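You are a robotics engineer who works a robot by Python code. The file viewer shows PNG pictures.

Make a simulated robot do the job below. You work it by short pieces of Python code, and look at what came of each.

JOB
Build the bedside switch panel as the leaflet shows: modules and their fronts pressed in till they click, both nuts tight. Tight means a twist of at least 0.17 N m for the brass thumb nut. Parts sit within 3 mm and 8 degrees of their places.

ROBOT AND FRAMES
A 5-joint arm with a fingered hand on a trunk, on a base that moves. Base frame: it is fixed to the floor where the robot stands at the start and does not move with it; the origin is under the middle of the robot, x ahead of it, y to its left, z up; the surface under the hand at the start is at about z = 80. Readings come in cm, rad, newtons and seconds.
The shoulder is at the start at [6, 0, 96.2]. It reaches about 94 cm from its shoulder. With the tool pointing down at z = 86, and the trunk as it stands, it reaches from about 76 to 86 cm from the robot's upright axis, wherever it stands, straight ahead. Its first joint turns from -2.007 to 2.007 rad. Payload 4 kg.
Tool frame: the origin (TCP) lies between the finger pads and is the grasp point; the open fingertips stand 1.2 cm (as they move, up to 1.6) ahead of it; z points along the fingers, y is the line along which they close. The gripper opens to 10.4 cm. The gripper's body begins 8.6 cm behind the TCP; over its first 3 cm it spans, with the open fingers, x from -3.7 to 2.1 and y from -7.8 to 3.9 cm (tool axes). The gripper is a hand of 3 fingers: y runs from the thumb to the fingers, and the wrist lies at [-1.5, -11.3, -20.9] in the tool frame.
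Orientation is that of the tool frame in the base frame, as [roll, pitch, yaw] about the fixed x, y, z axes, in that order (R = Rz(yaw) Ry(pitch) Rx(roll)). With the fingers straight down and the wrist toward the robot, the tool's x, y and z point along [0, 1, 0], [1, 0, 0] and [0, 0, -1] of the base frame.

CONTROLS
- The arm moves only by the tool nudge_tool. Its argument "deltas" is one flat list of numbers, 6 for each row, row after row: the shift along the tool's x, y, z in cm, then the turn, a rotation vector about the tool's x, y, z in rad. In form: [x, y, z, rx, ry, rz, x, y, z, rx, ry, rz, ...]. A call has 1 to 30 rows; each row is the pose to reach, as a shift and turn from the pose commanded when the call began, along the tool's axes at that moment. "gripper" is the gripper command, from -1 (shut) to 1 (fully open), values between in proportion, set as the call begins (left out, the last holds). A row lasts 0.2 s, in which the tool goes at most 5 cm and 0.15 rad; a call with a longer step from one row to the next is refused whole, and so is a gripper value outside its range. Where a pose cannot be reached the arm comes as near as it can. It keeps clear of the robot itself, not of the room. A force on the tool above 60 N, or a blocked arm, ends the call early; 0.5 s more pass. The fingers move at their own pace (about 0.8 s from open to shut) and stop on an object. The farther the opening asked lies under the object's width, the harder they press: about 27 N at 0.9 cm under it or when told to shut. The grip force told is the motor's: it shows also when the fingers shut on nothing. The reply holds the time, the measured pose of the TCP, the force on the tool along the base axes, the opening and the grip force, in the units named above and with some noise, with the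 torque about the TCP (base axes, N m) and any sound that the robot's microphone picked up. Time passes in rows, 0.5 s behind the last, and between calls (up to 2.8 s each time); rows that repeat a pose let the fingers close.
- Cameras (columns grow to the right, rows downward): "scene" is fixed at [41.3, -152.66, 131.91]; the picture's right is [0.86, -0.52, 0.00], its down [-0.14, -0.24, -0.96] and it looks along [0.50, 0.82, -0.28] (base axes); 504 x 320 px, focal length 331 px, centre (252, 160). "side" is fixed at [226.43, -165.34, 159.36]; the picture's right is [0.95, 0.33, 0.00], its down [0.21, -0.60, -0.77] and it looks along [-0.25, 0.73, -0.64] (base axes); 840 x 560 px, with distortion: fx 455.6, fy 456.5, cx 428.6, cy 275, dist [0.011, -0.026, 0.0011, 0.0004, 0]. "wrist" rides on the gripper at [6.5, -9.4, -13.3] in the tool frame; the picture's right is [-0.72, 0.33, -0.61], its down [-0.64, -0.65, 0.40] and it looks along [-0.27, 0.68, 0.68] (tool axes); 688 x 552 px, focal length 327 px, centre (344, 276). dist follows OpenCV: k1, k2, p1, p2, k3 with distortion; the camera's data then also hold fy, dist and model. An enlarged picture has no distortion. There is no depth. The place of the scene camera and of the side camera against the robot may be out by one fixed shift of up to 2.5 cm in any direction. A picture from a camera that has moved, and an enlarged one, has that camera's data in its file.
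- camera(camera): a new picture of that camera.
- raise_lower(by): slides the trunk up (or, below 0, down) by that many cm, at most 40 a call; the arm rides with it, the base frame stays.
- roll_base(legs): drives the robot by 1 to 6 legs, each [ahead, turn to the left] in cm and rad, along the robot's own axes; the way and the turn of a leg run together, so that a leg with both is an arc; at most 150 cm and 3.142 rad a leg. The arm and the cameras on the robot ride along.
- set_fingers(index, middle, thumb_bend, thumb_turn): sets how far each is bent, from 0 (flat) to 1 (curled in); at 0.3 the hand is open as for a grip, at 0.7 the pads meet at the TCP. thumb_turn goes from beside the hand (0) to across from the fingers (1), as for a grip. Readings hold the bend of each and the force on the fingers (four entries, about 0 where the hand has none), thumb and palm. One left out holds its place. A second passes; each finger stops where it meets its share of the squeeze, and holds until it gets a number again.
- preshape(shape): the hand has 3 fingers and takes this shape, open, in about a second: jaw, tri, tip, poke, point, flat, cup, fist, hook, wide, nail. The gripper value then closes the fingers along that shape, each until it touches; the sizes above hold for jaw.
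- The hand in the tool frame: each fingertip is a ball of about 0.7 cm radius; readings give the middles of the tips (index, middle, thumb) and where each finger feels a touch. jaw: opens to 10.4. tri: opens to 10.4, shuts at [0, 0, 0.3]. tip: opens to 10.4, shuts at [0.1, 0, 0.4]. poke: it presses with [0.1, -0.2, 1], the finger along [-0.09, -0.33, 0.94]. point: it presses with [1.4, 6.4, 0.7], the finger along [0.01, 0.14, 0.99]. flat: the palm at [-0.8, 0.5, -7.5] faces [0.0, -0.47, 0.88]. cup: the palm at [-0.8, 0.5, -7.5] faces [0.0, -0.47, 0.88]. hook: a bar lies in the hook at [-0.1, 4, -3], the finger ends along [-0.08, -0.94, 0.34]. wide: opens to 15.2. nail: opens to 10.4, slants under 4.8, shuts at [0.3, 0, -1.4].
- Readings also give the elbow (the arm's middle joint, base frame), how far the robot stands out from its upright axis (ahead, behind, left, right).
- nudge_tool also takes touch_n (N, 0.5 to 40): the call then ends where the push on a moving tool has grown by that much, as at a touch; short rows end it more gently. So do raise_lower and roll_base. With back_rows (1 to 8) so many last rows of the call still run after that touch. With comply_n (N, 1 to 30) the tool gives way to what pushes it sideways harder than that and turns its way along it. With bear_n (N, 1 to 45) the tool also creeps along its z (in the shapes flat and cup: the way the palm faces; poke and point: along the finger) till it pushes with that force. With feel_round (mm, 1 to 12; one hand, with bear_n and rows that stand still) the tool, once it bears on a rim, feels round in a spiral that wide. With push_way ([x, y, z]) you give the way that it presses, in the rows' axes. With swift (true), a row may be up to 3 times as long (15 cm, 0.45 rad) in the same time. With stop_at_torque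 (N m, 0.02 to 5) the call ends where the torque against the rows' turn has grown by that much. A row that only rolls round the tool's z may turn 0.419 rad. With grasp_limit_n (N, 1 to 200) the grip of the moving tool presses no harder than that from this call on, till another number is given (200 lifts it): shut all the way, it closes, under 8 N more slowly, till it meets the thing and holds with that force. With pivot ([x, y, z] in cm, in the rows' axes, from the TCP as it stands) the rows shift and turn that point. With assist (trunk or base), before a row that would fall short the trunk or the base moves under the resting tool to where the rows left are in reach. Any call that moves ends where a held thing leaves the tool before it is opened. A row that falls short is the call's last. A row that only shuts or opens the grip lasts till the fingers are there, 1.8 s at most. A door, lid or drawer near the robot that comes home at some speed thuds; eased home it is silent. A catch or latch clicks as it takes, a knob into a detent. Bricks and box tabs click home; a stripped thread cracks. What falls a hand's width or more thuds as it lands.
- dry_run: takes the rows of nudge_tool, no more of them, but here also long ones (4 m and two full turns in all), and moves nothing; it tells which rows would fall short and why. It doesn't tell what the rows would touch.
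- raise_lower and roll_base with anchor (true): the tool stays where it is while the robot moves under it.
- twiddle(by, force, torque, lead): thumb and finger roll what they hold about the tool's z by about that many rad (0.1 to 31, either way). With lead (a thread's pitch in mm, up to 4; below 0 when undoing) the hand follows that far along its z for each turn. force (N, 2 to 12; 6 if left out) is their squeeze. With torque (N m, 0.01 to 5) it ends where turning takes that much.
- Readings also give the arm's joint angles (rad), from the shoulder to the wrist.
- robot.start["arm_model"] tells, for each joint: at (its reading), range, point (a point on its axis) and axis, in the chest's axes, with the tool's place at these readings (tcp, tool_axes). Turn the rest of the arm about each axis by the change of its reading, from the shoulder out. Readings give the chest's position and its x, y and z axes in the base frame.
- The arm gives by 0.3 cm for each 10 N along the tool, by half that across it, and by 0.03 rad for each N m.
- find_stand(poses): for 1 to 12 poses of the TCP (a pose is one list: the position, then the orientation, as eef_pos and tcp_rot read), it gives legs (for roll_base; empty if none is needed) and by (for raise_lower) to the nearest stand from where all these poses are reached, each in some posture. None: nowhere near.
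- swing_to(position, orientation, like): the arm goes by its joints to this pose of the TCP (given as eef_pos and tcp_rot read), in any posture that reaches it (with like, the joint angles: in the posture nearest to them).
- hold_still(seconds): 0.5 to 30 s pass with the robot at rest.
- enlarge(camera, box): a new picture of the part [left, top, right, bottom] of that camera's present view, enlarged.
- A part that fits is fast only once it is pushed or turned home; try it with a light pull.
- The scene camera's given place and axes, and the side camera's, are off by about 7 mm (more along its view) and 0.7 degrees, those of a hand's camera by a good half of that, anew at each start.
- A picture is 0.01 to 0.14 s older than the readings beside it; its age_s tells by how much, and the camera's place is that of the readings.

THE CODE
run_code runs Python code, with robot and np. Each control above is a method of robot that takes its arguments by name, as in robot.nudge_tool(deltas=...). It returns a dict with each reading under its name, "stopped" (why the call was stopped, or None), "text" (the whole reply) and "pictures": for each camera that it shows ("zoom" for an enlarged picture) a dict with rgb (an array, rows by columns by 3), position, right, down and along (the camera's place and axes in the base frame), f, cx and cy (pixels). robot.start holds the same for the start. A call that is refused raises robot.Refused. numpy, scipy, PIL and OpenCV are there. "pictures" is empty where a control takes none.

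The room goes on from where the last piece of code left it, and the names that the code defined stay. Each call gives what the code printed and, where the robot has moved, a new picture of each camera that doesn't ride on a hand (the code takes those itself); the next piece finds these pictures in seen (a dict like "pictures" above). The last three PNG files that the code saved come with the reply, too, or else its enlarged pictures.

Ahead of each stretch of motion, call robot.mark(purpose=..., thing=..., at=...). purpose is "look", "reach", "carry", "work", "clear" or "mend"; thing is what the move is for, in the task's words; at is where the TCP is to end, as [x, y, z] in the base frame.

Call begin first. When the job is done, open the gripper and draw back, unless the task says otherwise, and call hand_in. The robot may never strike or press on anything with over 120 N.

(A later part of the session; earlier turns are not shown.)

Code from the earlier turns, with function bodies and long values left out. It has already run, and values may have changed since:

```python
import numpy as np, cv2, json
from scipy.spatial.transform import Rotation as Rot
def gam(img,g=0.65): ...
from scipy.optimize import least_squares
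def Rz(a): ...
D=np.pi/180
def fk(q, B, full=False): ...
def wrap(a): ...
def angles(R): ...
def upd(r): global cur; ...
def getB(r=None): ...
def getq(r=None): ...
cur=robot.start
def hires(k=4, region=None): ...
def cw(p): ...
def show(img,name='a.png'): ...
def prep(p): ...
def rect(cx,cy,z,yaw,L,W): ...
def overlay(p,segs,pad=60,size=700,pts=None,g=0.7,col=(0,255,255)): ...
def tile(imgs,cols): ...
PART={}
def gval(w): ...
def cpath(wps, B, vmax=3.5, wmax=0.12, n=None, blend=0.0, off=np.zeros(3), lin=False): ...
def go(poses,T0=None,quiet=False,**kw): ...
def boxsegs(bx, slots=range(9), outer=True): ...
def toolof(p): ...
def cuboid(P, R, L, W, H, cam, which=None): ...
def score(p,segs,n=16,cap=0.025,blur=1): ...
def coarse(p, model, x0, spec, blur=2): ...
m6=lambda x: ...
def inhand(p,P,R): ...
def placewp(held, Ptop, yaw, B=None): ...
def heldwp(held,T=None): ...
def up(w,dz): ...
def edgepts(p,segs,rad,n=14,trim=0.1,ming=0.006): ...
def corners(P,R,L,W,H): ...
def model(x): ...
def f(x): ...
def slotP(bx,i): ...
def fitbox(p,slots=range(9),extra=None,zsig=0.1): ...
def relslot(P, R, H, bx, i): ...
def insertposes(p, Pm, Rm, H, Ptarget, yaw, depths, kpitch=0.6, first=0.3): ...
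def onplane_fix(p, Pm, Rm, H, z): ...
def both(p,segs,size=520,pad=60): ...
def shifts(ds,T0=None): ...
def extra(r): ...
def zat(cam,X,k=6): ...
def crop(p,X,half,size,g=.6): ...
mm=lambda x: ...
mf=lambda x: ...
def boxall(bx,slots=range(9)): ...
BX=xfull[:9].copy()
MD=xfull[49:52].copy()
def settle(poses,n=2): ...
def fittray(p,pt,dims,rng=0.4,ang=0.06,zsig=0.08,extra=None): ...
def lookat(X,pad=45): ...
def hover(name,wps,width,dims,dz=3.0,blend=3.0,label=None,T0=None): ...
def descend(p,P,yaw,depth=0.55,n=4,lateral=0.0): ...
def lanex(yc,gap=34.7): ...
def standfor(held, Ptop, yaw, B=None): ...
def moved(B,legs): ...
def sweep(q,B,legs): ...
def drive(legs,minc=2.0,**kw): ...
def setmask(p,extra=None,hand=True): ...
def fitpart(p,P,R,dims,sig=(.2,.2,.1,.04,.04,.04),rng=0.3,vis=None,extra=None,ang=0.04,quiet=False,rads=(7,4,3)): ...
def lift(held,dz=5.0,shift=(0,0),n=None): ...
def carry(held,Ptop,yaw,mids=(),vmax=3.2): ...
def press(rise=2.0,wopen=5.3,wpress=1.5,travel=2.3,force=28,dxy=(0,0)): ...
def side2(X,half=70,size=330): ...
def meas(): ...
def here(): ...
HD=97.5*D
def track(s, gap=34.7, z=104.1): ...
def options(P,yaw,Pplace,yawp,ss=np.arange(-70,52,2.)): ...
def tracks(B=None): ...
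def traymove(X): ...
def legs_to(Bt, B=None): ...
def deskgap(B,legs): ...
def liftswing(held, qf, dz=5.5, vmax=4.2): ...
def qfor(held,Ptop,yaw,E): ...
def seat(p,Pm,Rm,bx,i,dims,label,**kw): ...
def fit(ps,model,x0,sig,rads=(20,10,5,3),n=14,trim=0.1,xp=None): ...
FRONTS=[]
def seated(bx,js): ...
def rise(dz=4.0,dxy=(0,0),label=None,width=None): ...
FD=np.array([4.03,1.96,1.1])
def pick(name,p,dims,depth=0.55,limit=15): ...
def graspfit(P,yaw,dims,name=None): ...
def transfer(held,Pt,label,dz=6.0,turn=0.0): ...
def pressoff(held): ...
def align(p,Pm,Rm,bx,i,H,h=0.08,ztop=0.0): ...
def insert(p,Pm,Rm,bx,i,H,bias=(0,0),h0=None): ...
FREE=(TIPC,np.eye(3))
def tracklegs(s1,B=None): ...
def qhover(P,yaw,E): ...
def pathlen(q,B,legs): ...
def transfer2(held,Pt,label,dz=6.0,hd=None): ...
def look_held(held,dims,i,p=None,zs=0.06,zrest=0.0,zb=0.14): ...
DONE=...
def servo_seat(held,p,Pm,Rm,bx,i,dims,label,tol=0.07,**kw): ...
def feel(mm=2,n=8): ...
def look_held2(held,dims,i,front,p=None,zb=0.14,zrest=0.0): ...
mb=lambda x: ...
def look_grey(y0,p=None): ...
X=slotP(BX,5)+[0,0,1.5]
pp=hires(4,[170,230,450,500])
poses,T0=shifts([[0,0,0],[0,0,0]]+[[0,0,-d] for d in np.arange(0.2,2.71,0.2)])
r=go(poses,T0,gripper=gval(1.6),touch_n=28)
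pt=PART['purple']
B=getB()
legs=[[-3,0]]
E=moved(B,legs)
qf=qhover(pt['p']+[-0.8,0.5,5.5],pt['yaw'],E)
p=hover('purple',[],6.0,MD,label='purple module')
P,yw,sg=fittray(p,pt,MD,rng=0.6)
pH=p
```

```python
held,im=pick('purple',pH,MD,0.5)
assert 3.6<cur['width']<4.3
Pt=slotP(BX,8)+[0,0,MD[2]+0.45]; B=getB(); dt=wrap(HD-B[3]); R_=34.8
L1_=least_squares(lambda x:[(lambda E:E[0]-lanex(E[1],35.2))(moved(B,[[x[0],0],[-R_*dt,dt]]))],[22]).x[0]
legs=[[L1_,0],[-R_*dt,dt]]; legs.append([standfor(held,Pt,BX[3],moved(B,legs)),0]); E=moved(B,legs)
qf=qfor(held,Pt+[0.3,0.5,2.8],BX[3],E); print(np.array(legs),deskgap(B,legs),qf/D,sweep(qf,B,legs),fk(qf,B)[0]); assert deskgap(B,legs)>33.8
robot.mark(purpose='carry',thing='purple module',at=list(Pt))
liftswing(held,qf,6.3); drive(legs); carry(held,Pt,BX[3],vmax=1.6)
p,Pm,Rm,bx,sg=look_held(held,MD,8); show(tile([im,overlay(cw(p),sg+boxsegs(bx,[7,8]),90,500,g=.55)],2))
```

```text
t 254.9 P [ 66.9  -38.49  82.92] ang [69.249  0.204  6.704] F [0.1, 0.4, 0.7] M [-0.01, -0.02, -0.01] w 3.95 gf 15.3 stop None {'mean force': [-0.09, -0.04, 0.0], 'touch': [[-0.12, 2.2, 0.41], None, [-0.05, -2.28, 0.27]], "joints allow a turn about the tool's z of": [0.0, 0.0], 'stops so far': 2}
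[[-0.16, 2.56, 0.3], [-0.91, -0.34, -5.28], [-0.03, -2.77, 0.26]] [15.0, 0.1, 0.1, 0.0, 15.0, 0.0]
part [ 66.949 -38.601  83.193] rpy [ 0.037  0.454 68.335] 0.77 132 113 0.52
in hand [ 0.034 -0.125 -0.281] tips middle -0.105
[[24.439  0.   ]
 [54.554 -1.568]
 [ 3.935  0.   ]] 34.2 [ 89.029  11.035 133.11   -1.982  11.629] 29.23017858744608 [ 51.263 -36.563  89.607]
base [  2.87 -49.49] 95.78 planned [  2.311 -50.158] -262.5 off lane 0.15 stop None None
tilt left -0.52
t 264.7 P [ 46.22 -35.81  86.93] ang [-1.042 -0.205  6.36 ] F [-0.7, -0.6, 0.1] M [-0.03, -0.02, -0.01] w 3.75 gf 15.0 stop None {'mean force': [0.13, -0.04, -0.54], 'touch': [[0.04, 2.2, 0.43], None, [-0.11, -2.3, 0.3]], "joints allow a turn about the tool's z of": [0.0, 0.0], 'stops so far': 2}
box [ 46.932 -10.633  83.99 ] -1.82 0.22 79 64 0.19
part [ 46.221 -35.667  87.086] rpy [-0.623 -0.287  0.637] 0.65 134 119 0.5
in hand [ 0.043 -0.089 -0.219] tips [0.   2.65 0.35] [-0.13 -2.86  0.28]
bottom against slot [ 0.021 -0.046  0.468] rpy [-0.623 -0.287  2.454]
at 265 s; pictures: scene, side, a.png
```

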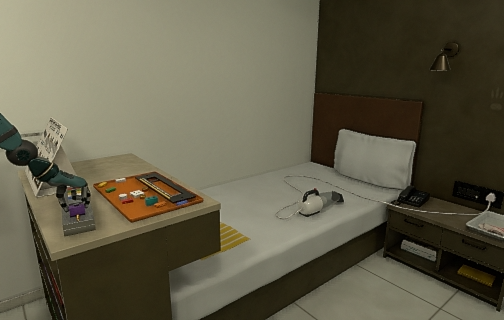

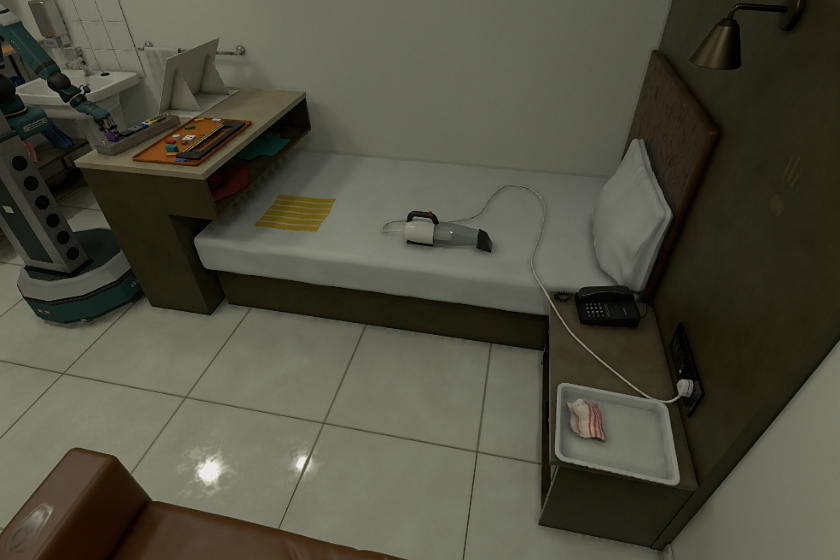

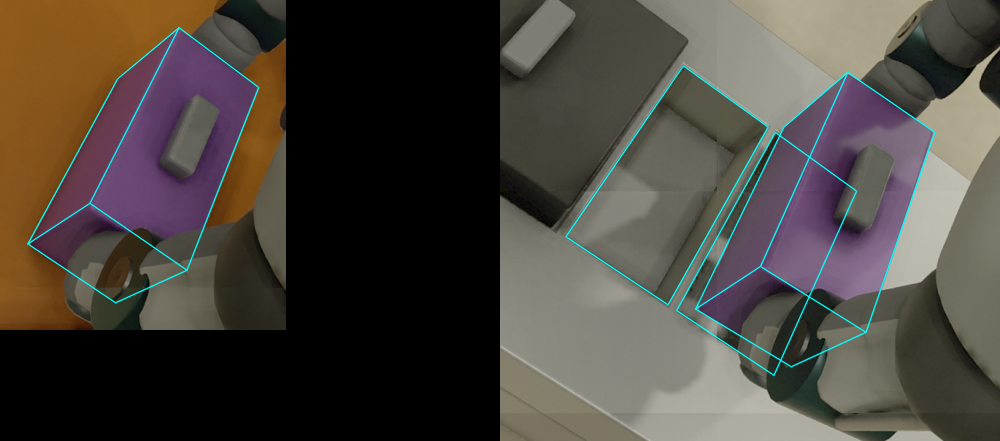

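```python
def insert(p,Pm,Rm,bx,i,H,bias=(0,0),h0=None):
    tgt=slotP(bx,i)+Rz(bx[3])@[bias[0],bias[1],0];hb=(Pm-Rm[:,2]*H)[2]-bx[2]
    hs=[hb-0.05,hb*0.5] if hb>0.2 else [max(hb,0.05)]
    poses,T0=insertposes(p,Pm,Rm,H,tgt,bx[3],hs+list(np.arange(-0.05,-1.6,-0.18)),kpitch=0.0)
    z0=meas()[0][2];r=go(poses,T0,touch_n=7,quiet=True);depth=z0-meas()[0][2]-hb;print('depth',round(depth,2),r['contact_force'],r['moment'],bool(r['stopped']));return depth
show(servo_seat(held,p,Pm,Rm,bx,8,MD,'purple module')); print(DONE,tracks())
pt=PART['teal']; print(pt['p'],pt['yaw']/D,options(pt['p']-[0,0,.5],pt['yaw'],slotP(BX,7)+[0,0,1.5],BX[3],np.arange(3,20,3.)))
```

```text
box [ 46.893 -10.704  83.868] -1.84 0.23 96 77 0.29
part [ 46.205 -35.788  86.622] rpy [ 0.754 -0.253 -1.24 ] 0.63 133 116 0.46
in hand [ 0.037 -0.088 -0.22 ] tips [0.   2.65 0.35] [-0.13 -2.86  0.28]
bottom against slot [ 0.052 -0.03   0.127] rpy [ 0.754 -0.253  0.599]
depth 1.25 [0.0, -0.5, 1.3] [0.01, 0.01, -0.02] True
t 274.2 P [ 46.39 -35.84  86.21] ang [-3.687 -0.6    8.423] F [-3.8, 1.8, 25.7] M [-0.02, 0.28, 0.01] w 1.35 gf 5.2 stop None {'touch': [[-0.14, 1.33, 1.21], None, [-0.54, -1.59, 1.07]], "joints allow a turn about the tool's z of": [0.0, 0.0], 'heard': 'snap', 'stops so far': 2}
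heard snap
[0, 2, 1, 4, 3, 6, 5, 8] 4.899999999994606
[ 71.375 -31.033  83.07 ] -1.61133775731083 [(3, 9, 88, 1.36, 28.0, 5, 88, 27.0), (6, 7, 90, 1.35, 27.6, 7, 90, 26.5), (9, 5, 92, 1.34, 27.2, 9, 92, 26.1), (12, 4, 94, 1.33, 26.8, 11, 95, 25.6), (15, 2, 97, 1.31, 26.4, 13, 97, 25.2), (18, 0, 99, 1.29, 26.0, 15, 99, 24.8)]
at 274 s; pictures: scene, side, a.png
```

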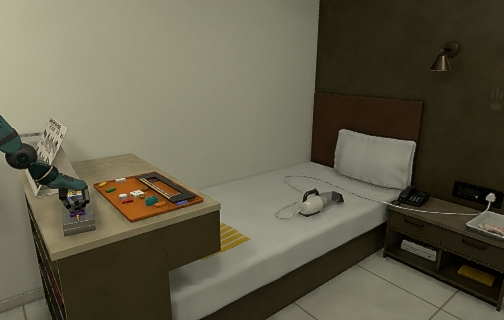

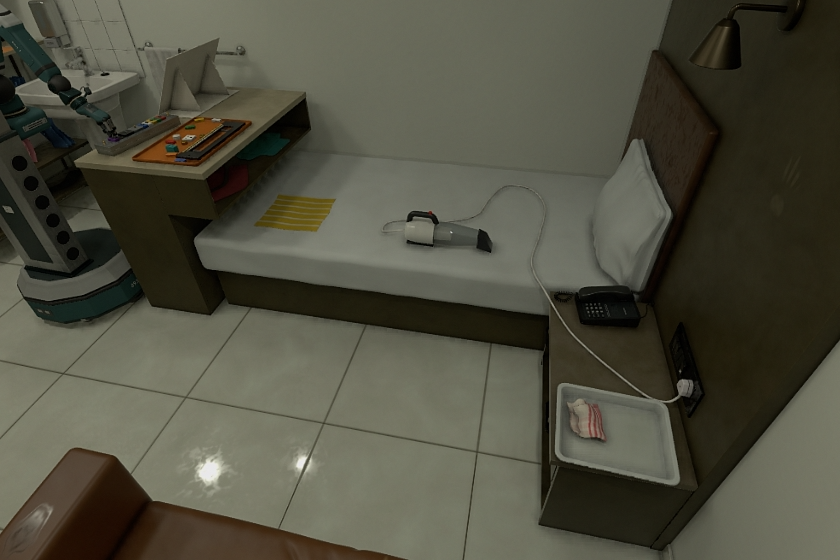

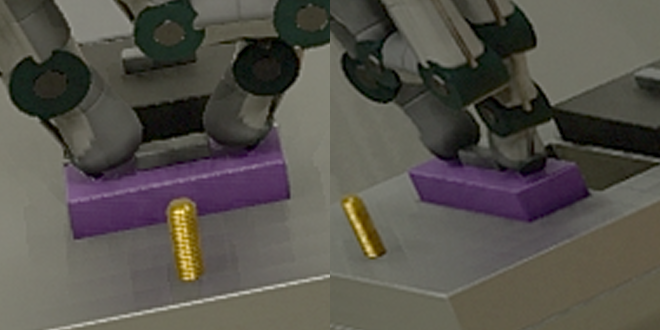

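```python
p=hover('teal',[lambda w,t:up(w,3.3),lambda w,t:(t[0]+[-5,-1,1.6],t[1],0)],6.0,MD,label='teal module')
P,yw,sg=fittray(p,pt,MD,rng=0.6); im0=overlay(cw(p),sg,60,330,g=.55)
assert np.linalg.norm(P-pt['p'])<0.8 and abs(yw-pt['yaw'])<3*D
pt.update(p=P,yaw=yw)
held,im=pick('teal',p,MD,0.55)
assert 3.6<cur['width']<4.3
Pt=slotP(BX,7)+[0,0,MD[2]+0.45]; print(standfor(held,Pt,BX[3]))
robot.mark(purpose='carry',thing='teal module',at=list(Pt))
T0=here();w=heldwp(held,T0);w1,dt=placewp(held,Pt,BX[3]); print('tilt left',dt)
go(settle(cpath([w,up(w,6.0),(w1[0]+[0.6,0,2.3],w1[1],w1[2]),w1],getB(),blend=2.0,off=held[0],vmax=3.2)),T0)
p,Pm,Rm,bx,sg=look_held(held,MD,7); show(tile([im0,im,overlay(cw(p),sg+boxsegs(bx,[7]),90,420,g=.55)],3))
```

```text
t 277.3 P [ 71.65 -31.12  85.83] ang [-1.962  0.658  7.678] F [-0.2, 0.2, 0.2] M [0.03, 0.02, -0.05] w 6.29 gf 0.1 stop None {"joints allow a turn about the tool's z of": [0.0, 0.0], 'stops so far': 2}
part [ 71.518 -31.399  83.045] rpy [-0.009 -0.004 -1.965] 0.84 133 131 0.45
t 280.3 P [ 71.6  -31.54  82.89] ang [-1.837  0.318  7.62 ] F [0.2, 0.1, -0.2] M [0.0, 0.01, 0.01] w 3.91 gf 14.7 stop None {'mean force': [0.01, 0.0, 0.07], 'touch': [[0.08, 2.15, 0.42], None, [0.06, -2.41, 0.34]], "joints allow a turn about the tool's z of": [0.0, 0.0], 'stops so far': 2}
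[[0.07, 2.47, 0.41], [-0.89, -0.28, -5.3], [-0.01, -2.86, 0.29]] [15.4, 0.0, 0.0, 0.1, 15.4, 0.0]
part [ 71.495 -31.444  83.086] rpy [-0.314 -0.134 -1.579] 0.84 132 122 0.49
in hand [ 0.162 -0.194 -0.118] tips middle -0.195
1.4642820077686065
tilt left 1.3426160724589338
t 284.1 P [ 46.38 -33.5   86.82] ang [-2.001  0.316  8.996] F [0.1, -0.3, -0.1] M [0.03, 0.01, -0.01] w 3.85 gf 15.0 stop None {'mean force': [0.0, 0.55, -0.19], 'touch': [[0.15, 2.13, 0.42], None, [0.03, -2.39, 0.32]], "joints allow a turn about the tool's z of": [0.0, 0.0], 'stops so far': 2}
box [ 46.775 -10.647  84.019] -1.7 0.26 86 82 0.36
part [ 46.165 -33.302  86.885] rpy [ 1.394  0.203 -1.374] 0.78 132 117 0.39
in hand [ 0.178 -0.173 -0.099] tips [0.07 2.47 0.41] [-0.01 -2.86  0.29]
bottom against slot [-0.026 -0.074  0.239] rpy [1.394 0.203 0.321]
at 284 s; pictures: scene, side, a.png
```

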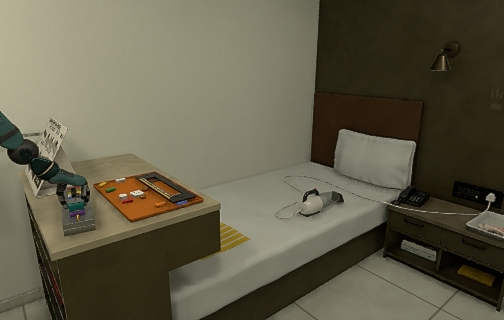

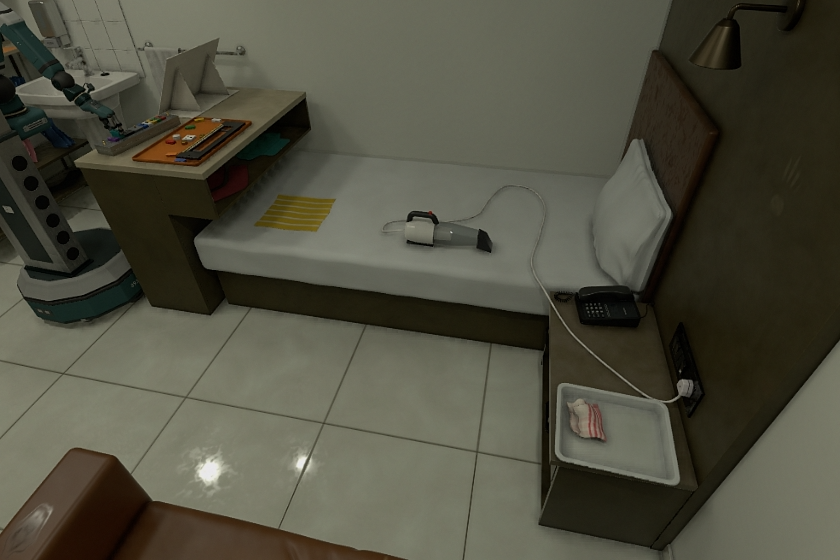

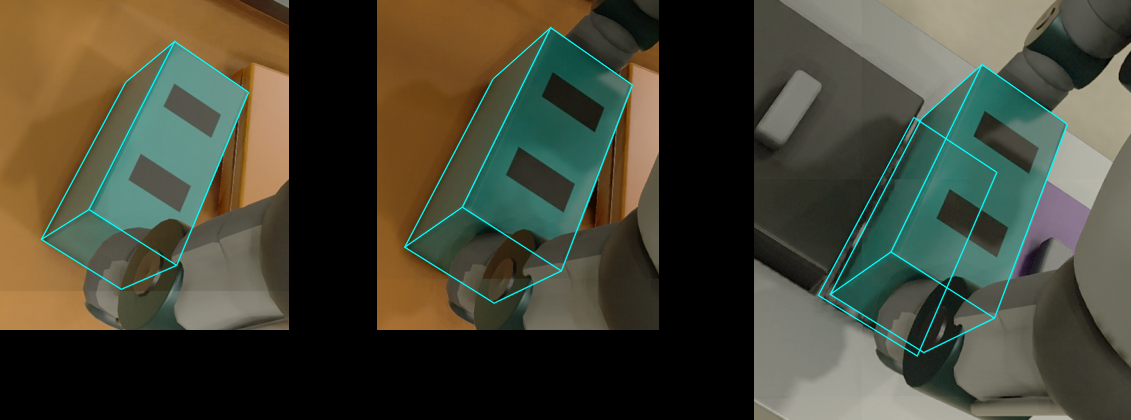

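```python
show(servo_seat(held,p,Pm,Rm,bx,7,MD,'teal module',tol=0.1)); print(DONE,tracks())
for n,si in (('fred',0),('fgreen',1),('fyellow',2),('fwhite',3),('fblue',4)):
    pt=PART[n]; print(n,pt['p'],round(pt['yaw']/D,1),options(pt['p']-[0,0,.3],pt['yaw'],slotP(BX,si)+[0,0,2],BX[3],np.arange(-20,45,8.)))
```

```text
depth 0.21 [-1.4, -1.8, 3.3] [0.03, -0.04, 0.02] True
NOT IN
box [ 46.787 -10.71   84.015] -1.72 0.26 80 72 0.29
part [ 46.222 -33.261  86.471] rpy [ 3.038 -0.283 -1.518] 0.79 110 101 0.34
in hand [ 0.134 -0.182 -0.126] tips [0.07 2.47 0.41] [-0.01 -2.86  0.29]
bottom against slot [ 0.046  0.112 -0.168] rpy [ 3.038 -0.283  0.198]
[[0.07, 2.47, 0.41], [-0.94, -0.23, -5.85], [-0.01, -2.86, 0.29]] [[0.05, 2.08, 0.39], None, [0.03, -2.42, 0.29]]
[0, 2, 1, 4, 3, 6, 5, 8] 4.899999999994606
fred [ 63.938 -24.14   81.4  ] -2.1 [(-4, 20, 82, 1.59, 21.8, 15, 75, 8.9), (4, 14, 82, 1.65, 20.4, 21, 81, 7.6), (12, 9, 88, 1.66, 19.0, 28, 88, 6.4), (20, 3, 95, 1.64, 17.7, 34, 95, 5.3), (28, -1, 102, 1.59, 16.5, 40, 101, 4.4), (36, -6, 108, 1.5, 15.5, 46, 107, 3.5), (44, -11, 114, 1.38, 14.6, 52, 113, 2.7)]
fgreen [60.5   -8.573 81.528] 32.5 [(-20, 11, 84, 0.73, 9.2, 23, 85, 8.9), (-12, 7, 76, 0.96, 8.2, 27, 91, 7.9), (-4, 3, 68, 1.21, 7.3, 32, 96, 7.0), (4, -1, 67, 1.42, 6.3, 37, 101, 6.1), (12, -6, 73, 1.56, 5.3, 43, 107, 5.1), (20, -11, 79, 1.66, 4.1, 50, 113, 4.0), (28, -17, 86, 1.73, 2.9, 58, 120, 2.9), (36, -23, 93, 1.77, 1.7, 67, 127, 1.7)]
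fyellow [58.485 -0.225 81.515] 50.3 [(-4, -6, 62, 0.93, 0.5, 40, 107, 7.0), (4, -10, 60, 1.26, -0.2, 45, 112, 6.2), (12, -14, 65, 1.48, -0.9, 51, 117, 5.2), (20, -19, 71, 1.65, -1.7, 59, 123, 4.0)]
fwhite [66.442  2.085 81.51 ] 8.8 [(4, 20, 64, 0.9, 5.6, 8, 74, 15.7), (12, 16, 69, 1.1, 5.6, 12, 80, 14.5), (20, 11, 75, 1.22, 4.6, 18, 85, 13.3), (28, 6, 81, 1.31, 2.3, 23, 91, 12.2), (36, 2, 87, 1.35, -0.0, 28, 97, 11.0), (44, -3, 93, 1.35, -2.3, 34, 103, 9.9)]
fblue [ 80.861 -37.789  81.4  ] 7.7 [(-20, 10, 110, 0.75, 40.0, 16, 86, 15.4), (-12, 6, 102, 0.61, 38.9, 21, 92, 14.3), (-4, 1, 95, 0.62, 37.9, 26, 97, 13.2), (4, -3, 93, 0.67, 37.0, 31, 103, 12.2), (12, -7, 99, 0.58, 34.6, 37, 108, 11.2)]
at 286 s; pictures: scene, side, a.png
```

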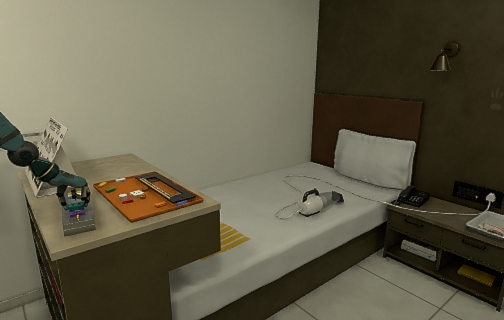

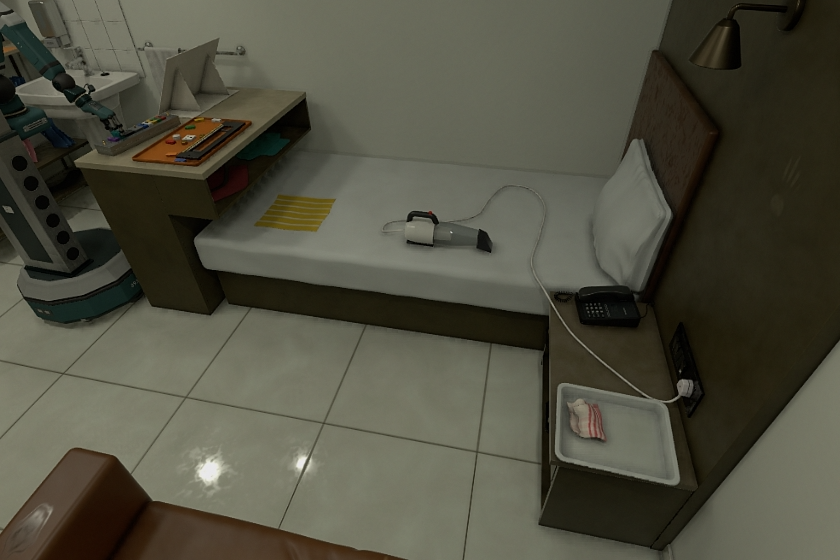

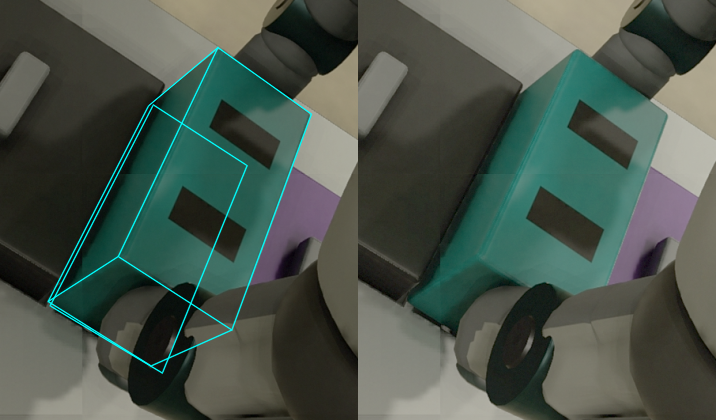

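```python
poses,T0=shifts([[0,-0.08,0.18],[-0.02,-0.17,0.2],[-0.02,-0.17,0.05]]+[[-0.02,-0.17+0.1*min(1,d/1.0),-d] for d in np.arange(0.1,1.5,0.18)],T0=meas())
z0=meas()[0][2]; r=go(poses,T0,touch_n=7); d=z0-meas()[0][2]; print('depth',d)
if d>0.7:
    robot.mark(purpose='work',thing='teal module',at=list(slotP(BX,7)+[0,0,2.2]))
    h=press(rise=2.1,travel=2.4,dxy=pressoff(inhand(p,Pm,Rm))); print(h); DONE+= [7] if h else []; show(side2(slotP(BX,7)+[0,0,1]))
else:
    p,Pm,Rm,bx,sg=look_held(held,MD,7); show(both(p,sg+boxsegs(bx,[7]),500))
```

```text
t 288.5 P [ 46.39 -33.49  85.28] ang [-2.504  0.033  9.511] F [2.8, -0.8, 3.5] M [0.0, -0.02, -0.01] w 3.81 gf 15.1 stop None {'touch': [[0.07, 2.26, 0.45], None, [0.03, -2.33, 0.31]], "joints allow a turn about the tool's z of": [0.0, 0.0], 'stops so far': 2}
depth 1.1390141166963446
t 294.3 P [ 46.33 -33.12  86.25] ang [-2.255  0.485  9.626] F [-0.5, 0.2, 5.9] M [-0.01, 0.12, 0.01] w 0.99 gf 0.0 stop stopped in row 13: the held thing left the tool; the commanded pose is now the measured one {'touch': [[-0.53, 1.34, 1.14], None, [-0.68, -1.5, 1.04]], "joints allow a turn about the tool's z of": [0.0, 0.0], 'heard': 'snap', 'stops so far': 2, 'stopped in row 13': 'the held thing left the tool; the commanded pose is now the measured one'}
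snap
at 294 s; pictures: scene, side, a.png
```

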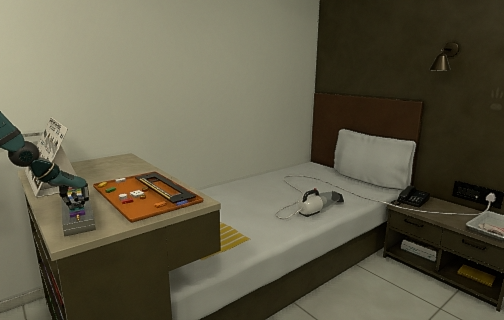

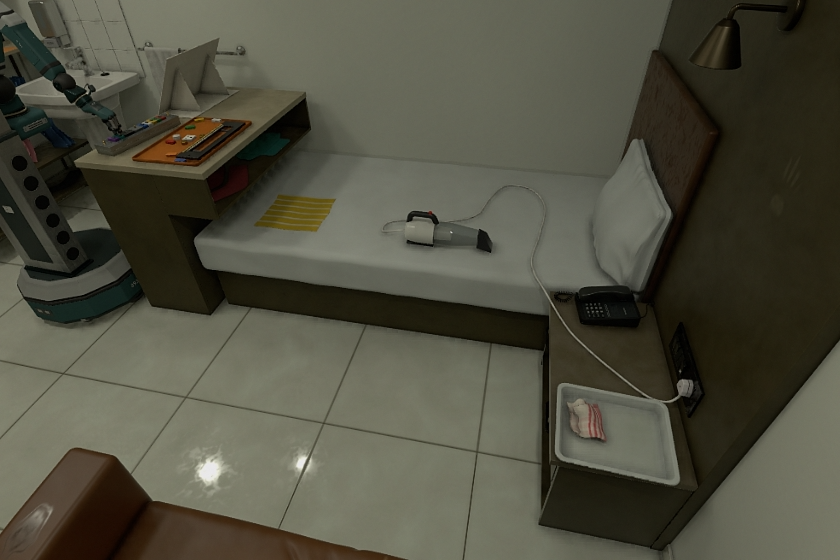

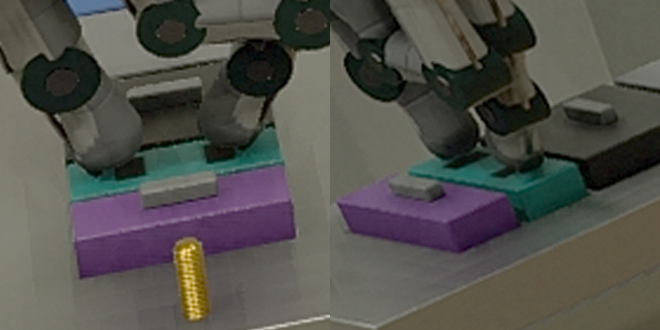

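```python
pt=PART['fblue']; pt['p'][2]=81.5; pt['p'][:2]+=[0.25,-0.3]
p=hover('fblue',[lambda w,t:up(w,3.0),lambda w,t:(t[0]+[-7,1,3.2],t[1],0)],5.4,FD,dz=3.2,label='blue front')
P,yw,sg=fittray(p,pt,FD,rng=0.6,zsig=0.03); pH=p
q=cw(p); vis=cuboid(P,Rz(yw),*FD,np.array(q['position']))[1]
m=lambda x:cuboid(x[:3],Rz(x[3]),*x[4:7],None,vis)[0]
x,inf=fit(q,m,[*P,yw,*FD],[.3,.3,.02,.05,.2,.2,.2],rads=(10,6,3),n=20,trim=.08); print(x,inf['n'],inf['inl'],inf['med'])
show(both(p,m(x),560))
```

```text
t 298.4 P [ 81.2  -37.88  85.01] ang [ 7.57   0.091 -3.266] F [-0.2, -0.2, 0.1] M [0.01, 0.02, -0.06] w 5.53 gf 0.0 stop None {"joints allow a turn about the tool's z of": [0.0, 0.0], 'stops so far': 2}
part [ 81.135 -38.1    81.491] rpy [ 0.006 -0.006  8.001] 0.95 155 142 0.28
[ 81.135 -38.103  81.491   0.147   4.034   1.945   1.099] 152 145 0.22
at 298 s; pictures: scene, side, a.png
```

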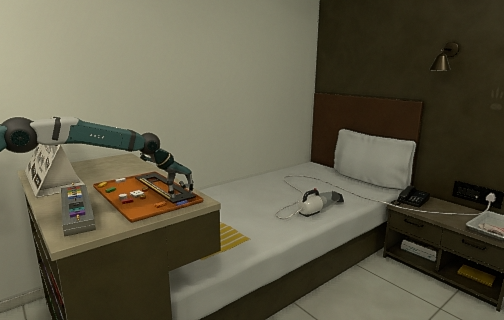

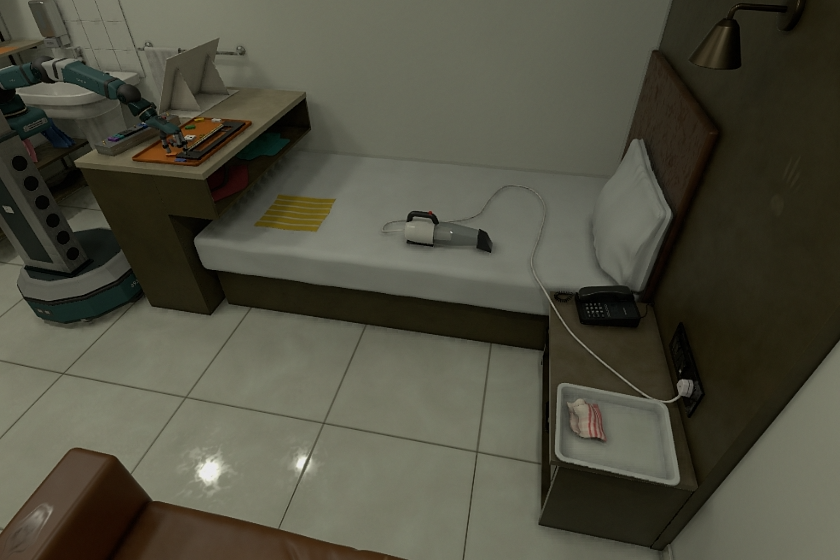

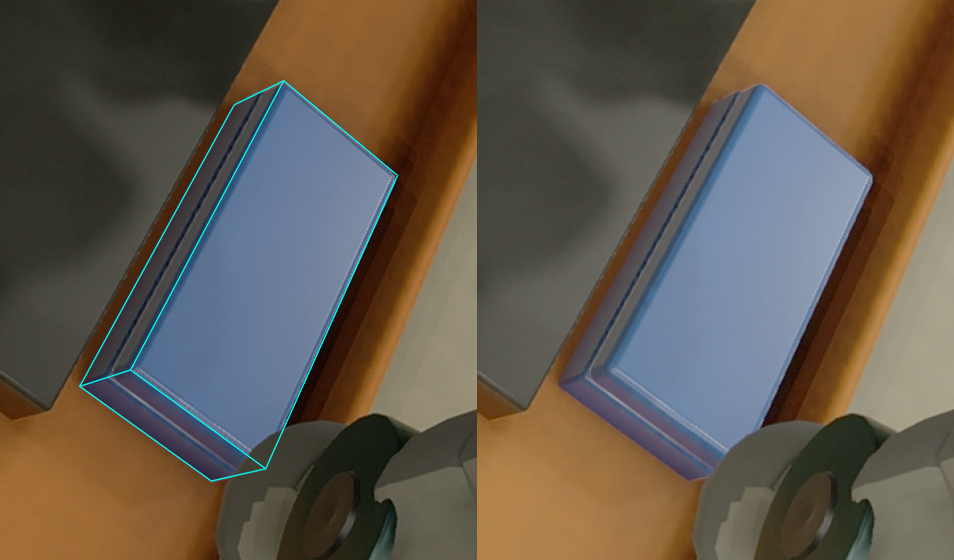

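```python
FD=np.array([4.035,1.95,1.1])
lib25=r'''
def pickflat(name,p,dims,limit=18,floor=80.38,lateral=0.0):
    pt=PART[name];P=np.array(pt['p']);poses,T0=descend(p,P,pt['yaw'],P[2]-(floor+0.75+0.6),n=4,lateral=lateral)
    poses+=[(poses[-1][0]-[0,0,d],poses[-1][1]) for d in np.arange(0.15,1.21,0.15)]
    r=go(poses,T0,touch_n=2.5,quiet=True);z=meas()[0][2];print('touch at',round(z,2),bool(r['stopped']),r.get('touch'))
    assert r['stopped'] and z<floor+1.5,'touched too high or not at all'
    r=upd(robot.nudge_tool(deltas=[0,0,-0.06,0,0,0],gripper=-1,grasp_limit_n=limit));print('w',r['width'],r['contact_force'],r.get('touch'),r['fingertips'])
    held,pg,sg=graspfit(pt['p'],pt['yaw'],dims);return held,overlay(cw(pg),sg,40,330)
'''
open('lib25.py','w').write(lib25); exec(lib25)
pt.update(p=x[:3].copy(),yaw=x[3])
held,im=pickflat('fblue',pH,FD); show(im); print(held[1])
```

```text
touch at 81.65 True [[0.32, 3.71, 1.19], None, None]
w 3.6 [0.9, -0.3, 1.5] [[0.08, 1.99, 0.54], None, [0.01, -2.11, 0.32]] [[-0.01, 2.39, 0.35], [-0.95, -0.33, -5.06], [0.02, -2.69, 0.34]]
part [ 81.24  -38.099  81.485] rpy [ 0.089 -0.17   8.741] 0.81 123 90 0.52
in hand [ 0.057 -0.197  0.172] tips middle -0.15
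[[ 0.005  0.998 -0.07 ]
 [ 1.    -0.005 -0.004]
 [-0.004 -0.07  -0.998]]
at 303 s; pictures: scene, side, a.png
```

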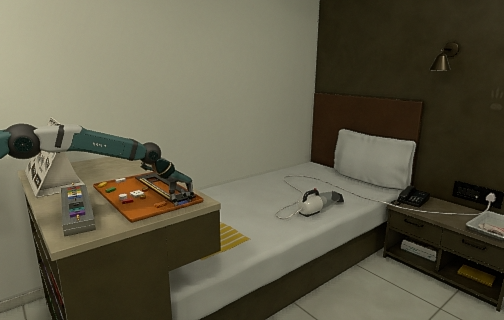

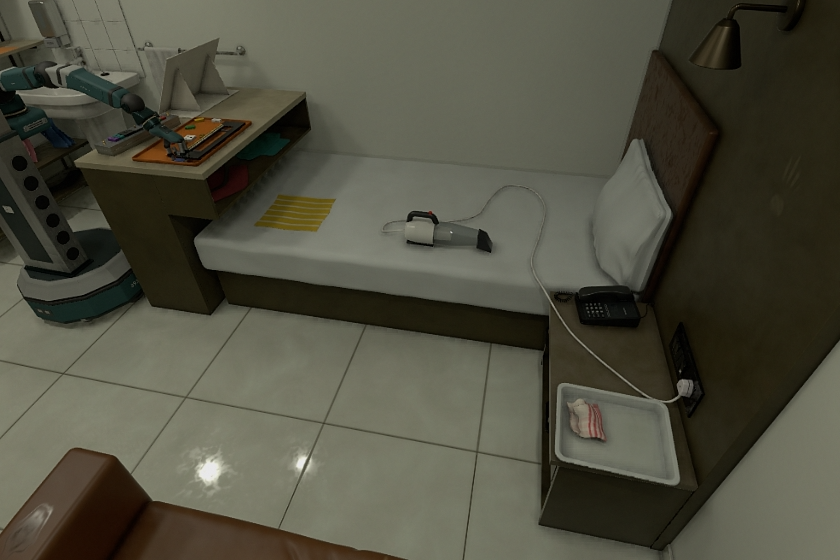

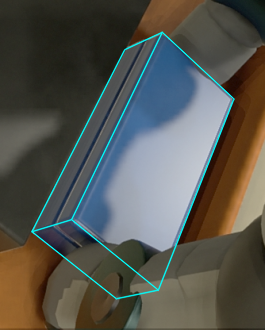

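```python
ZT=1.03
Pt=slotP(BX,4)+[0,0,ZT+0.45+FD[2]+0.4]; robot.mark(purpose='carry',thing='blue front',at=list(Pt))
T0=here(); w=heldwp(held,T0); e=(np.array([70,-39,88.5]),w[1],0.)
r=go(cpath([w,up(w,5.5),e],getB(),blend=2.5,off=held[0],vmax=2.4),T0); print(r['fingertips'])
P,R=meas(); pp=lookat(corners(P+R@held[0],R@held[1],*FD)); P,R=toolof(pp)
Pm,Rm,sg=fitpart(pp,P+R@held[0],R@held[1],FD,rng=0.08,ang=0.02,sig=(.2,.2,.15,.06,.06,.04)); h2=inhand(pp,Pm,Rm); print(h2[0],Rot.from_matrix(held[1].T@h2[1]).as_rotvec()/D)
X=Pm; show(tile([overlay(cw(pp),sg,40,380),crop(zat('scene',X),X,55,380)],2))
```

```text
t 305.2 P [ 70.34 -38.83  88.76] ang [ 8.423  0.148 -4.183] F [-0.4, 0.5, 0.6] M [0.02, 0.03, 0.02] w 3.45 gf 17.5 stop None {'touch': [[-0.02, 1.99, 0.46], None, [0.04, -2.18, 0.25]], "joints allow a turn about the tool's z of": [0.0, 0.0], 'stops so far': 2}
[[-0.01, 2.39, 0.35], [-0.86, -0.29, -5.76], [0.03, -2.62, 0.36]]
part [ 70.23  -38.892  88.365] rpy [-0.849 -0.102  8.765] 0.76 123 82 0.58
[ 0.061 -0.058  0.314] [-0.959 -0.025  0.187]
at 305 s; pictures: scene, side, a.png
```

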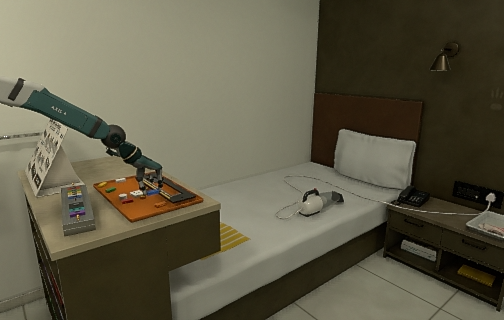

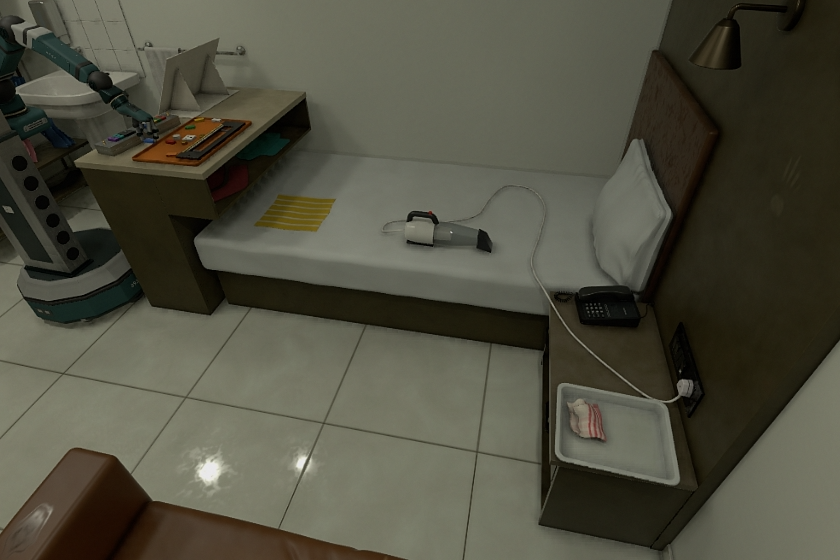

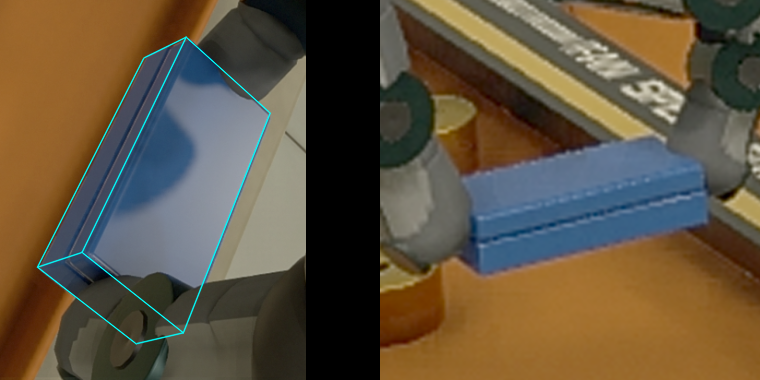

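```python
s=standfor(held,Pt,BX[3]); B=getB(); E=moved(B,[[s,0]]); legs=legs_to(np.array([lanex(E[1],34.8),E[1],B[2],HD])); print(s,legs,deskgap(B,legs),sweep(getq(),B,legs))
drive(legs); carry(held,Pt,BX[3],[lambda w,w1:(w1[0]+[3,0.8,1.2],w1[1],w1[2])],vmax=2.8)
TAB=np.array([1.6,0.6,0.45])
p=hires(4,[100,160,560,552]); P,R=toolof(p); P0=P+R@held[0]; R0=R@held[1]
bx=fitbox(p,extra=[corners(P0+[0,0,.1],R0,*(FD+.3))]+seated(BX,DONE))
Pm,Rm,sg=fitpart(p,P0,R0,FD,rng=0.08,ang=0.02,sig=(.2,.2,.06,.04,.02,.04)); print(inhand(p,Pm,Rm)[0],cur['fingertips'])
relslot(Pm-[0,0,ZT],Rm,FD[2],bx,4)
tabs=[s_ for j in (1,2,3,4) for s_ in rect(*(slotP(bx,j)+[0,0,ZT+0.45]),bx[3],1.6,0.6)+rect(*(slotP(bx,j)+[0,0,ZT]),bx[3],4.48,2.18)]
show(overlay(cw(p),sg+tabs,60,900,g=.6))
```

```text
27.841077785081968 [[np.float64(13.990959190748047), np.float64(0.0655989153466349)], [np.float64(13.990959190748047), np.float64(-0.03537289872546659)]] 34.6 5.367300006802454
base [ -1.15 -21.79] 97.37 planned [ -1.023 -21.85 ] 97.5 off lane -0.22 stop None None
tilt left 0.11
t 311.0 P [ 46.78 -20.9   86.97] ang [-1.962  0.377 -3.839] F [-0.7, 0.1, 0.3] M [0.01, -0.02, 0.03] w 3.42 gf 17.6 stop None {'mean force': [-0.09, 0.18, -0.21], 'touch': [[0.02, 2.04, 0.33], None, [0.2, -2.1, 0.28]], "joints allow a turn about the tool's z of": [0.0, 0.0], 'stops so far': 2}
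box [ 46.961 -10.9    84.003] -1.67 0.49 110 95 0.21
part [ 46.767 -20.696  86.866] rpy [ 1.641  0.477 -2.56 ] 0.73 126 106 0.64
[ 0.091 -0.136  0.215] [[-0.01, 2.39, 0.35], [-0.92, -0.18, -5.76], [0.12, -2.66, 0.35]]
bottom against slot [0.082 0.229 0.733] rpy [ 1.641  0.477 -0.894]
at 311 s; pictures: scene, side, a.png
```

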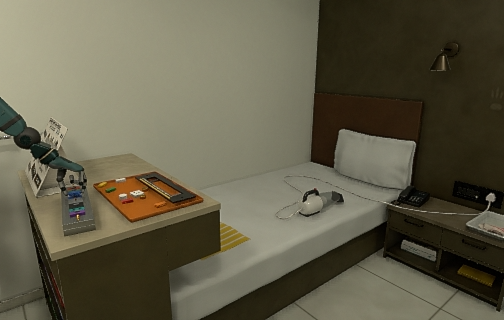

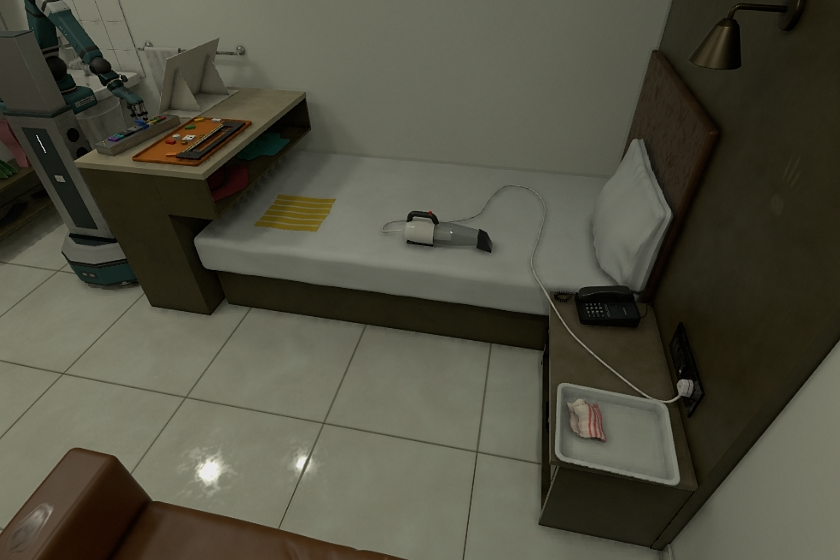

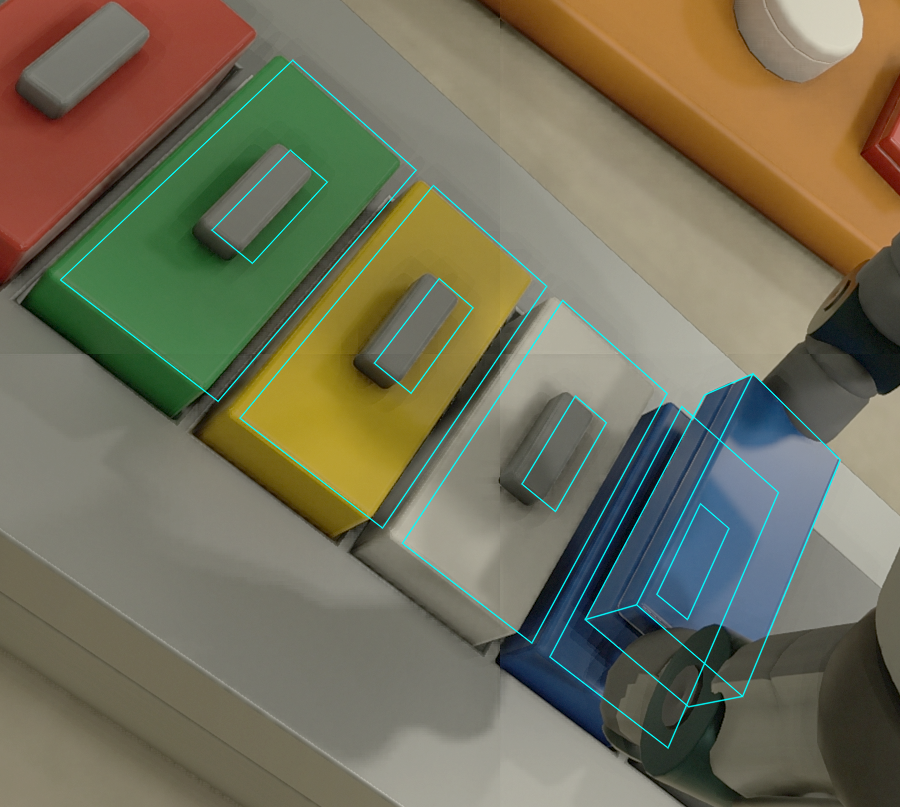

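```python
lib26=r'''
def modsegs(b,js,cam,zt,tab,vis=None):
    s=[];R=Rz(b[3])
    for j in js:
        c=slotP(b,j)
        if j in FRONTS:
            if j!=5: s+=cuboid(c+[0,0,zt+FD[2]],R,FD[0],4.45 if j==6 else FD[1],FD[2],None,[False]*4)[0]
            continue
        s+=rect(*(c+[0,0,zt]),b[3],MD[0],4.68 if j in(5,6) else MD[1])
        if j not in(5,7): s+=cuboid(c+[0,0,zt+tab[2]],R,*tab,None,[bool((cam-slotP(BX,j))[1]>1.5),True,bool((cam-slotP(BX,j))[1]<-1.5),False])[0]
    return s
def rimsegs(b):
    s=boxall(b,[]);R=Rz(b[3]);return s[2:11]+s[13:22]+[(slotP(b,0)+R@[-b[5]/2,1.1-k*3.9,0],slotP(b,0)+R@[-b[5]/2,1.1-(k+1)*3.9,0]) for k in range(7)]
def fitmods(p,js,extra,free=False,quiet=False):
    prep(p);setmask(p,extra);q=cw(p);cam=np.array(q['position'])
    def m(x):
        b=np.r_[x[:4],BX[4:]];return modsegs(b,js,cam,x[4],x[5:8])+rimsegs(b)
    x=np.r_[46.88,-10.72,83.92,BX[3],ZT,TAB]
    x,sc=coarse(q,lambda x:modsegs(np.r_[x[:4],BX[4:]],js,cam,x[4],x[5:8]),x,{0:(.4,.04),1:(.4,.04)})
    x,inf=fit(q,m,x,[.4,.4,.06,.004]+([.2]*4 if free else [1e-4]*4),rads=(8,5,3),n=10,trim=.12)
    if not quiet: print('mods',x[:3],round(x[3]/D,2),x[4:] if free else '',round(sc,2),inf['n'],inf['inl'],inf['med'])
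    return np.r_[x[:4],BX[4:]],x,m(x)
'''
open('lib26.py','w').write(lib26); exec(lib26)
bx,x,ms=fitmods(p,[0,1,2,3,4],[corners(Pm+[0,0,.1],Rm,*(FD+.25))],free=True)
relslot(Pm-[0,0,x[4]],Rm,FD[2],bx,4)
show(overlay(cw(p),sg+modsegs(bx,[1,2,3,4],np.array(p['position']),x[4],x[5:8]),60,800,g=.6))
```

```text
mods [ 46.965 -10.717  83.999] -1.67 [0.975 1.599 0.554 0.48 ] 0.88 688 537 0.68
bottom against slot [0.083 0.046 0.792] rpy [ 1.641  0.477 -0.893]
at 311 s; pictures: a.png
```

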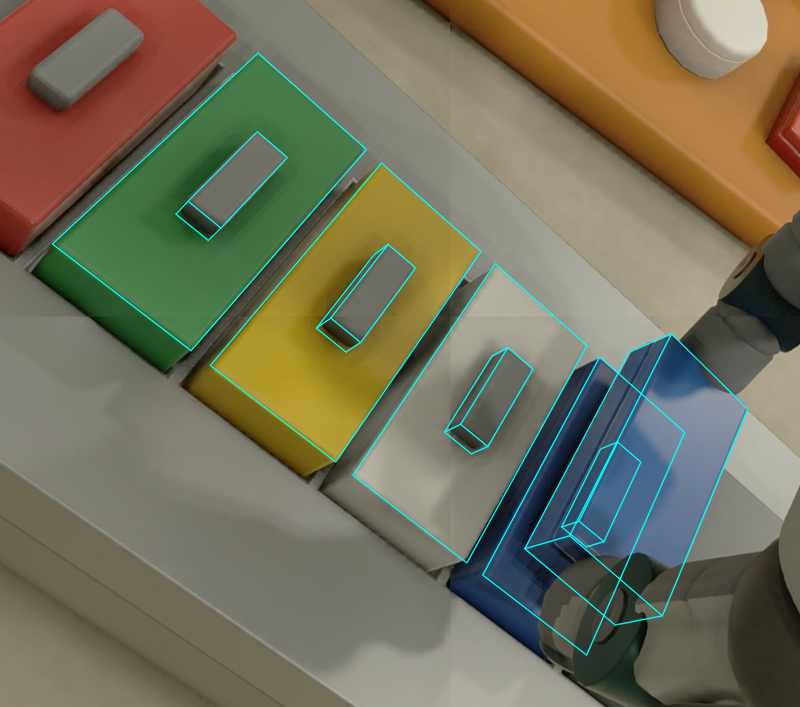

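```python
ZT=0.99; TAB=np.array([1.6,0.57,0.49])
def look_front(held,dims,i,p=None,zb=0.07,zs=0.04):
    p=p or hires(4,[100,160,560,552]);P,R=toolof(p);P0=P+R@held[0];R0=R@held[1]
    js=[j for j in range(9) if abs(j-i)<=4]
    fr=[corners(slotP(BX,j)+[0,0,ZT+FD[2]],Rz(BX[3]),*FD) for j in FRONTS]
    bx,x,ms=fitmods(p,js,[corners(P0+[0,0,.1],R0,*(np.array(dims)+.25))])
    Pm,Rm,sg=fitpart(p,P0,R0,dims,rng=0.08,ang=0.02,sig=(.2,.2,zs,.04,.02,.04),extra=[corners(slotP(bx,j)+[0,0,ZT+FD[2]],Rz(bx[3]),*FD) for j in FRONTS if j<i])
    tp=np.array(p['reading']['fingertips']);print('in hand',inhand(p,Pm,Rm)[0],'tips',tp[0],tp[2])
    im=overlay(cw(p),sg+modsegs(bx,[j for j in (i-1,i) if j>=0],np.array(p['position']),ZT,TAB),50,440,g=.6)
    d=slotP(bx,i)+[0,0,ZT]-np.array(cw(p)['position']);bx[:3]-=d*(zb/d[2]);relslot(Pm-[0,0,ZT],Rm,dims[2],bx,i)
    return p,Pm,Rm,bx,im
def lowerfront(p,Pm,Rm,bx,i,H,force=3.0,bias=(0,0)):
    tgt=slotP(bx,i)+[0,0,ZT]+Rz(bx[3])@[bias[0],bias[1],0];hb=(Pm-Rm[:,2]*H)[2]-tgt[2]
    hs=[hb-0.04,(hb+0.55)/2] if hb>0.66 else [max(hb,0.56)]
    poses,T0=insertposes(p,Pm,Rm,H,tgt,bx[3],hs+list(np.arange(0.48,-0.35,-0.11)),kpitch=0.0)
    r=go(poses,T0,touch_n=force,quiet=True);print('stopped',bool(r['stopped']),r['contact_force'],r.get('heard'));return r
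p,Pm,Rm,bx,im=look_front(held,FD,4,p)
r=lowerfront(p,Pm,Rm,bx,4,FD[2])
p,Pm,Rm,bx,im=look_front(held,FD,4); X=slotP(BX,4)+[0,0,1.5]
show(tile([im,crop(zat('scene',X),X,55,440),crop(zat('side',X),X,60,440)],3))
```

```text
mods [ 46.98  -10.721  83.958] -1.67  0.84 926 689 0.89
part [ 46.755 -20.686  86.884] rpy [ 1.651  0.626 -2.604] 0.73 127 107 0.67
in hand [ 0.099 -0.148  0.196] tips [-0.01  2.39  0.35] [ 0.12 -2.66  0.35]
bottom against slot [0.012 0.093 0.907] rpy [ 1.651  0.626 -0.936]
stopped True [-1.0, 0.7, -0.9] snap
mods [ 46.829 -10.651  83.965] -1.74  0.82 914 651 1.0
part [ 46.552 -20.666  86.027] rpy [ 1.369 -0.106 -2.121] 0.74 124 111 0.57
in hand [ 0.114 -0.139  0.193] tips [-0.01  2.39  0.35] [ 0.12 -2.66  0.35]
bottom against slot [-0.018  0.039  0.042] rpy [ 1.369 -0.106 -0.382]
at 313 s; pictures: scene, side, a.png
```

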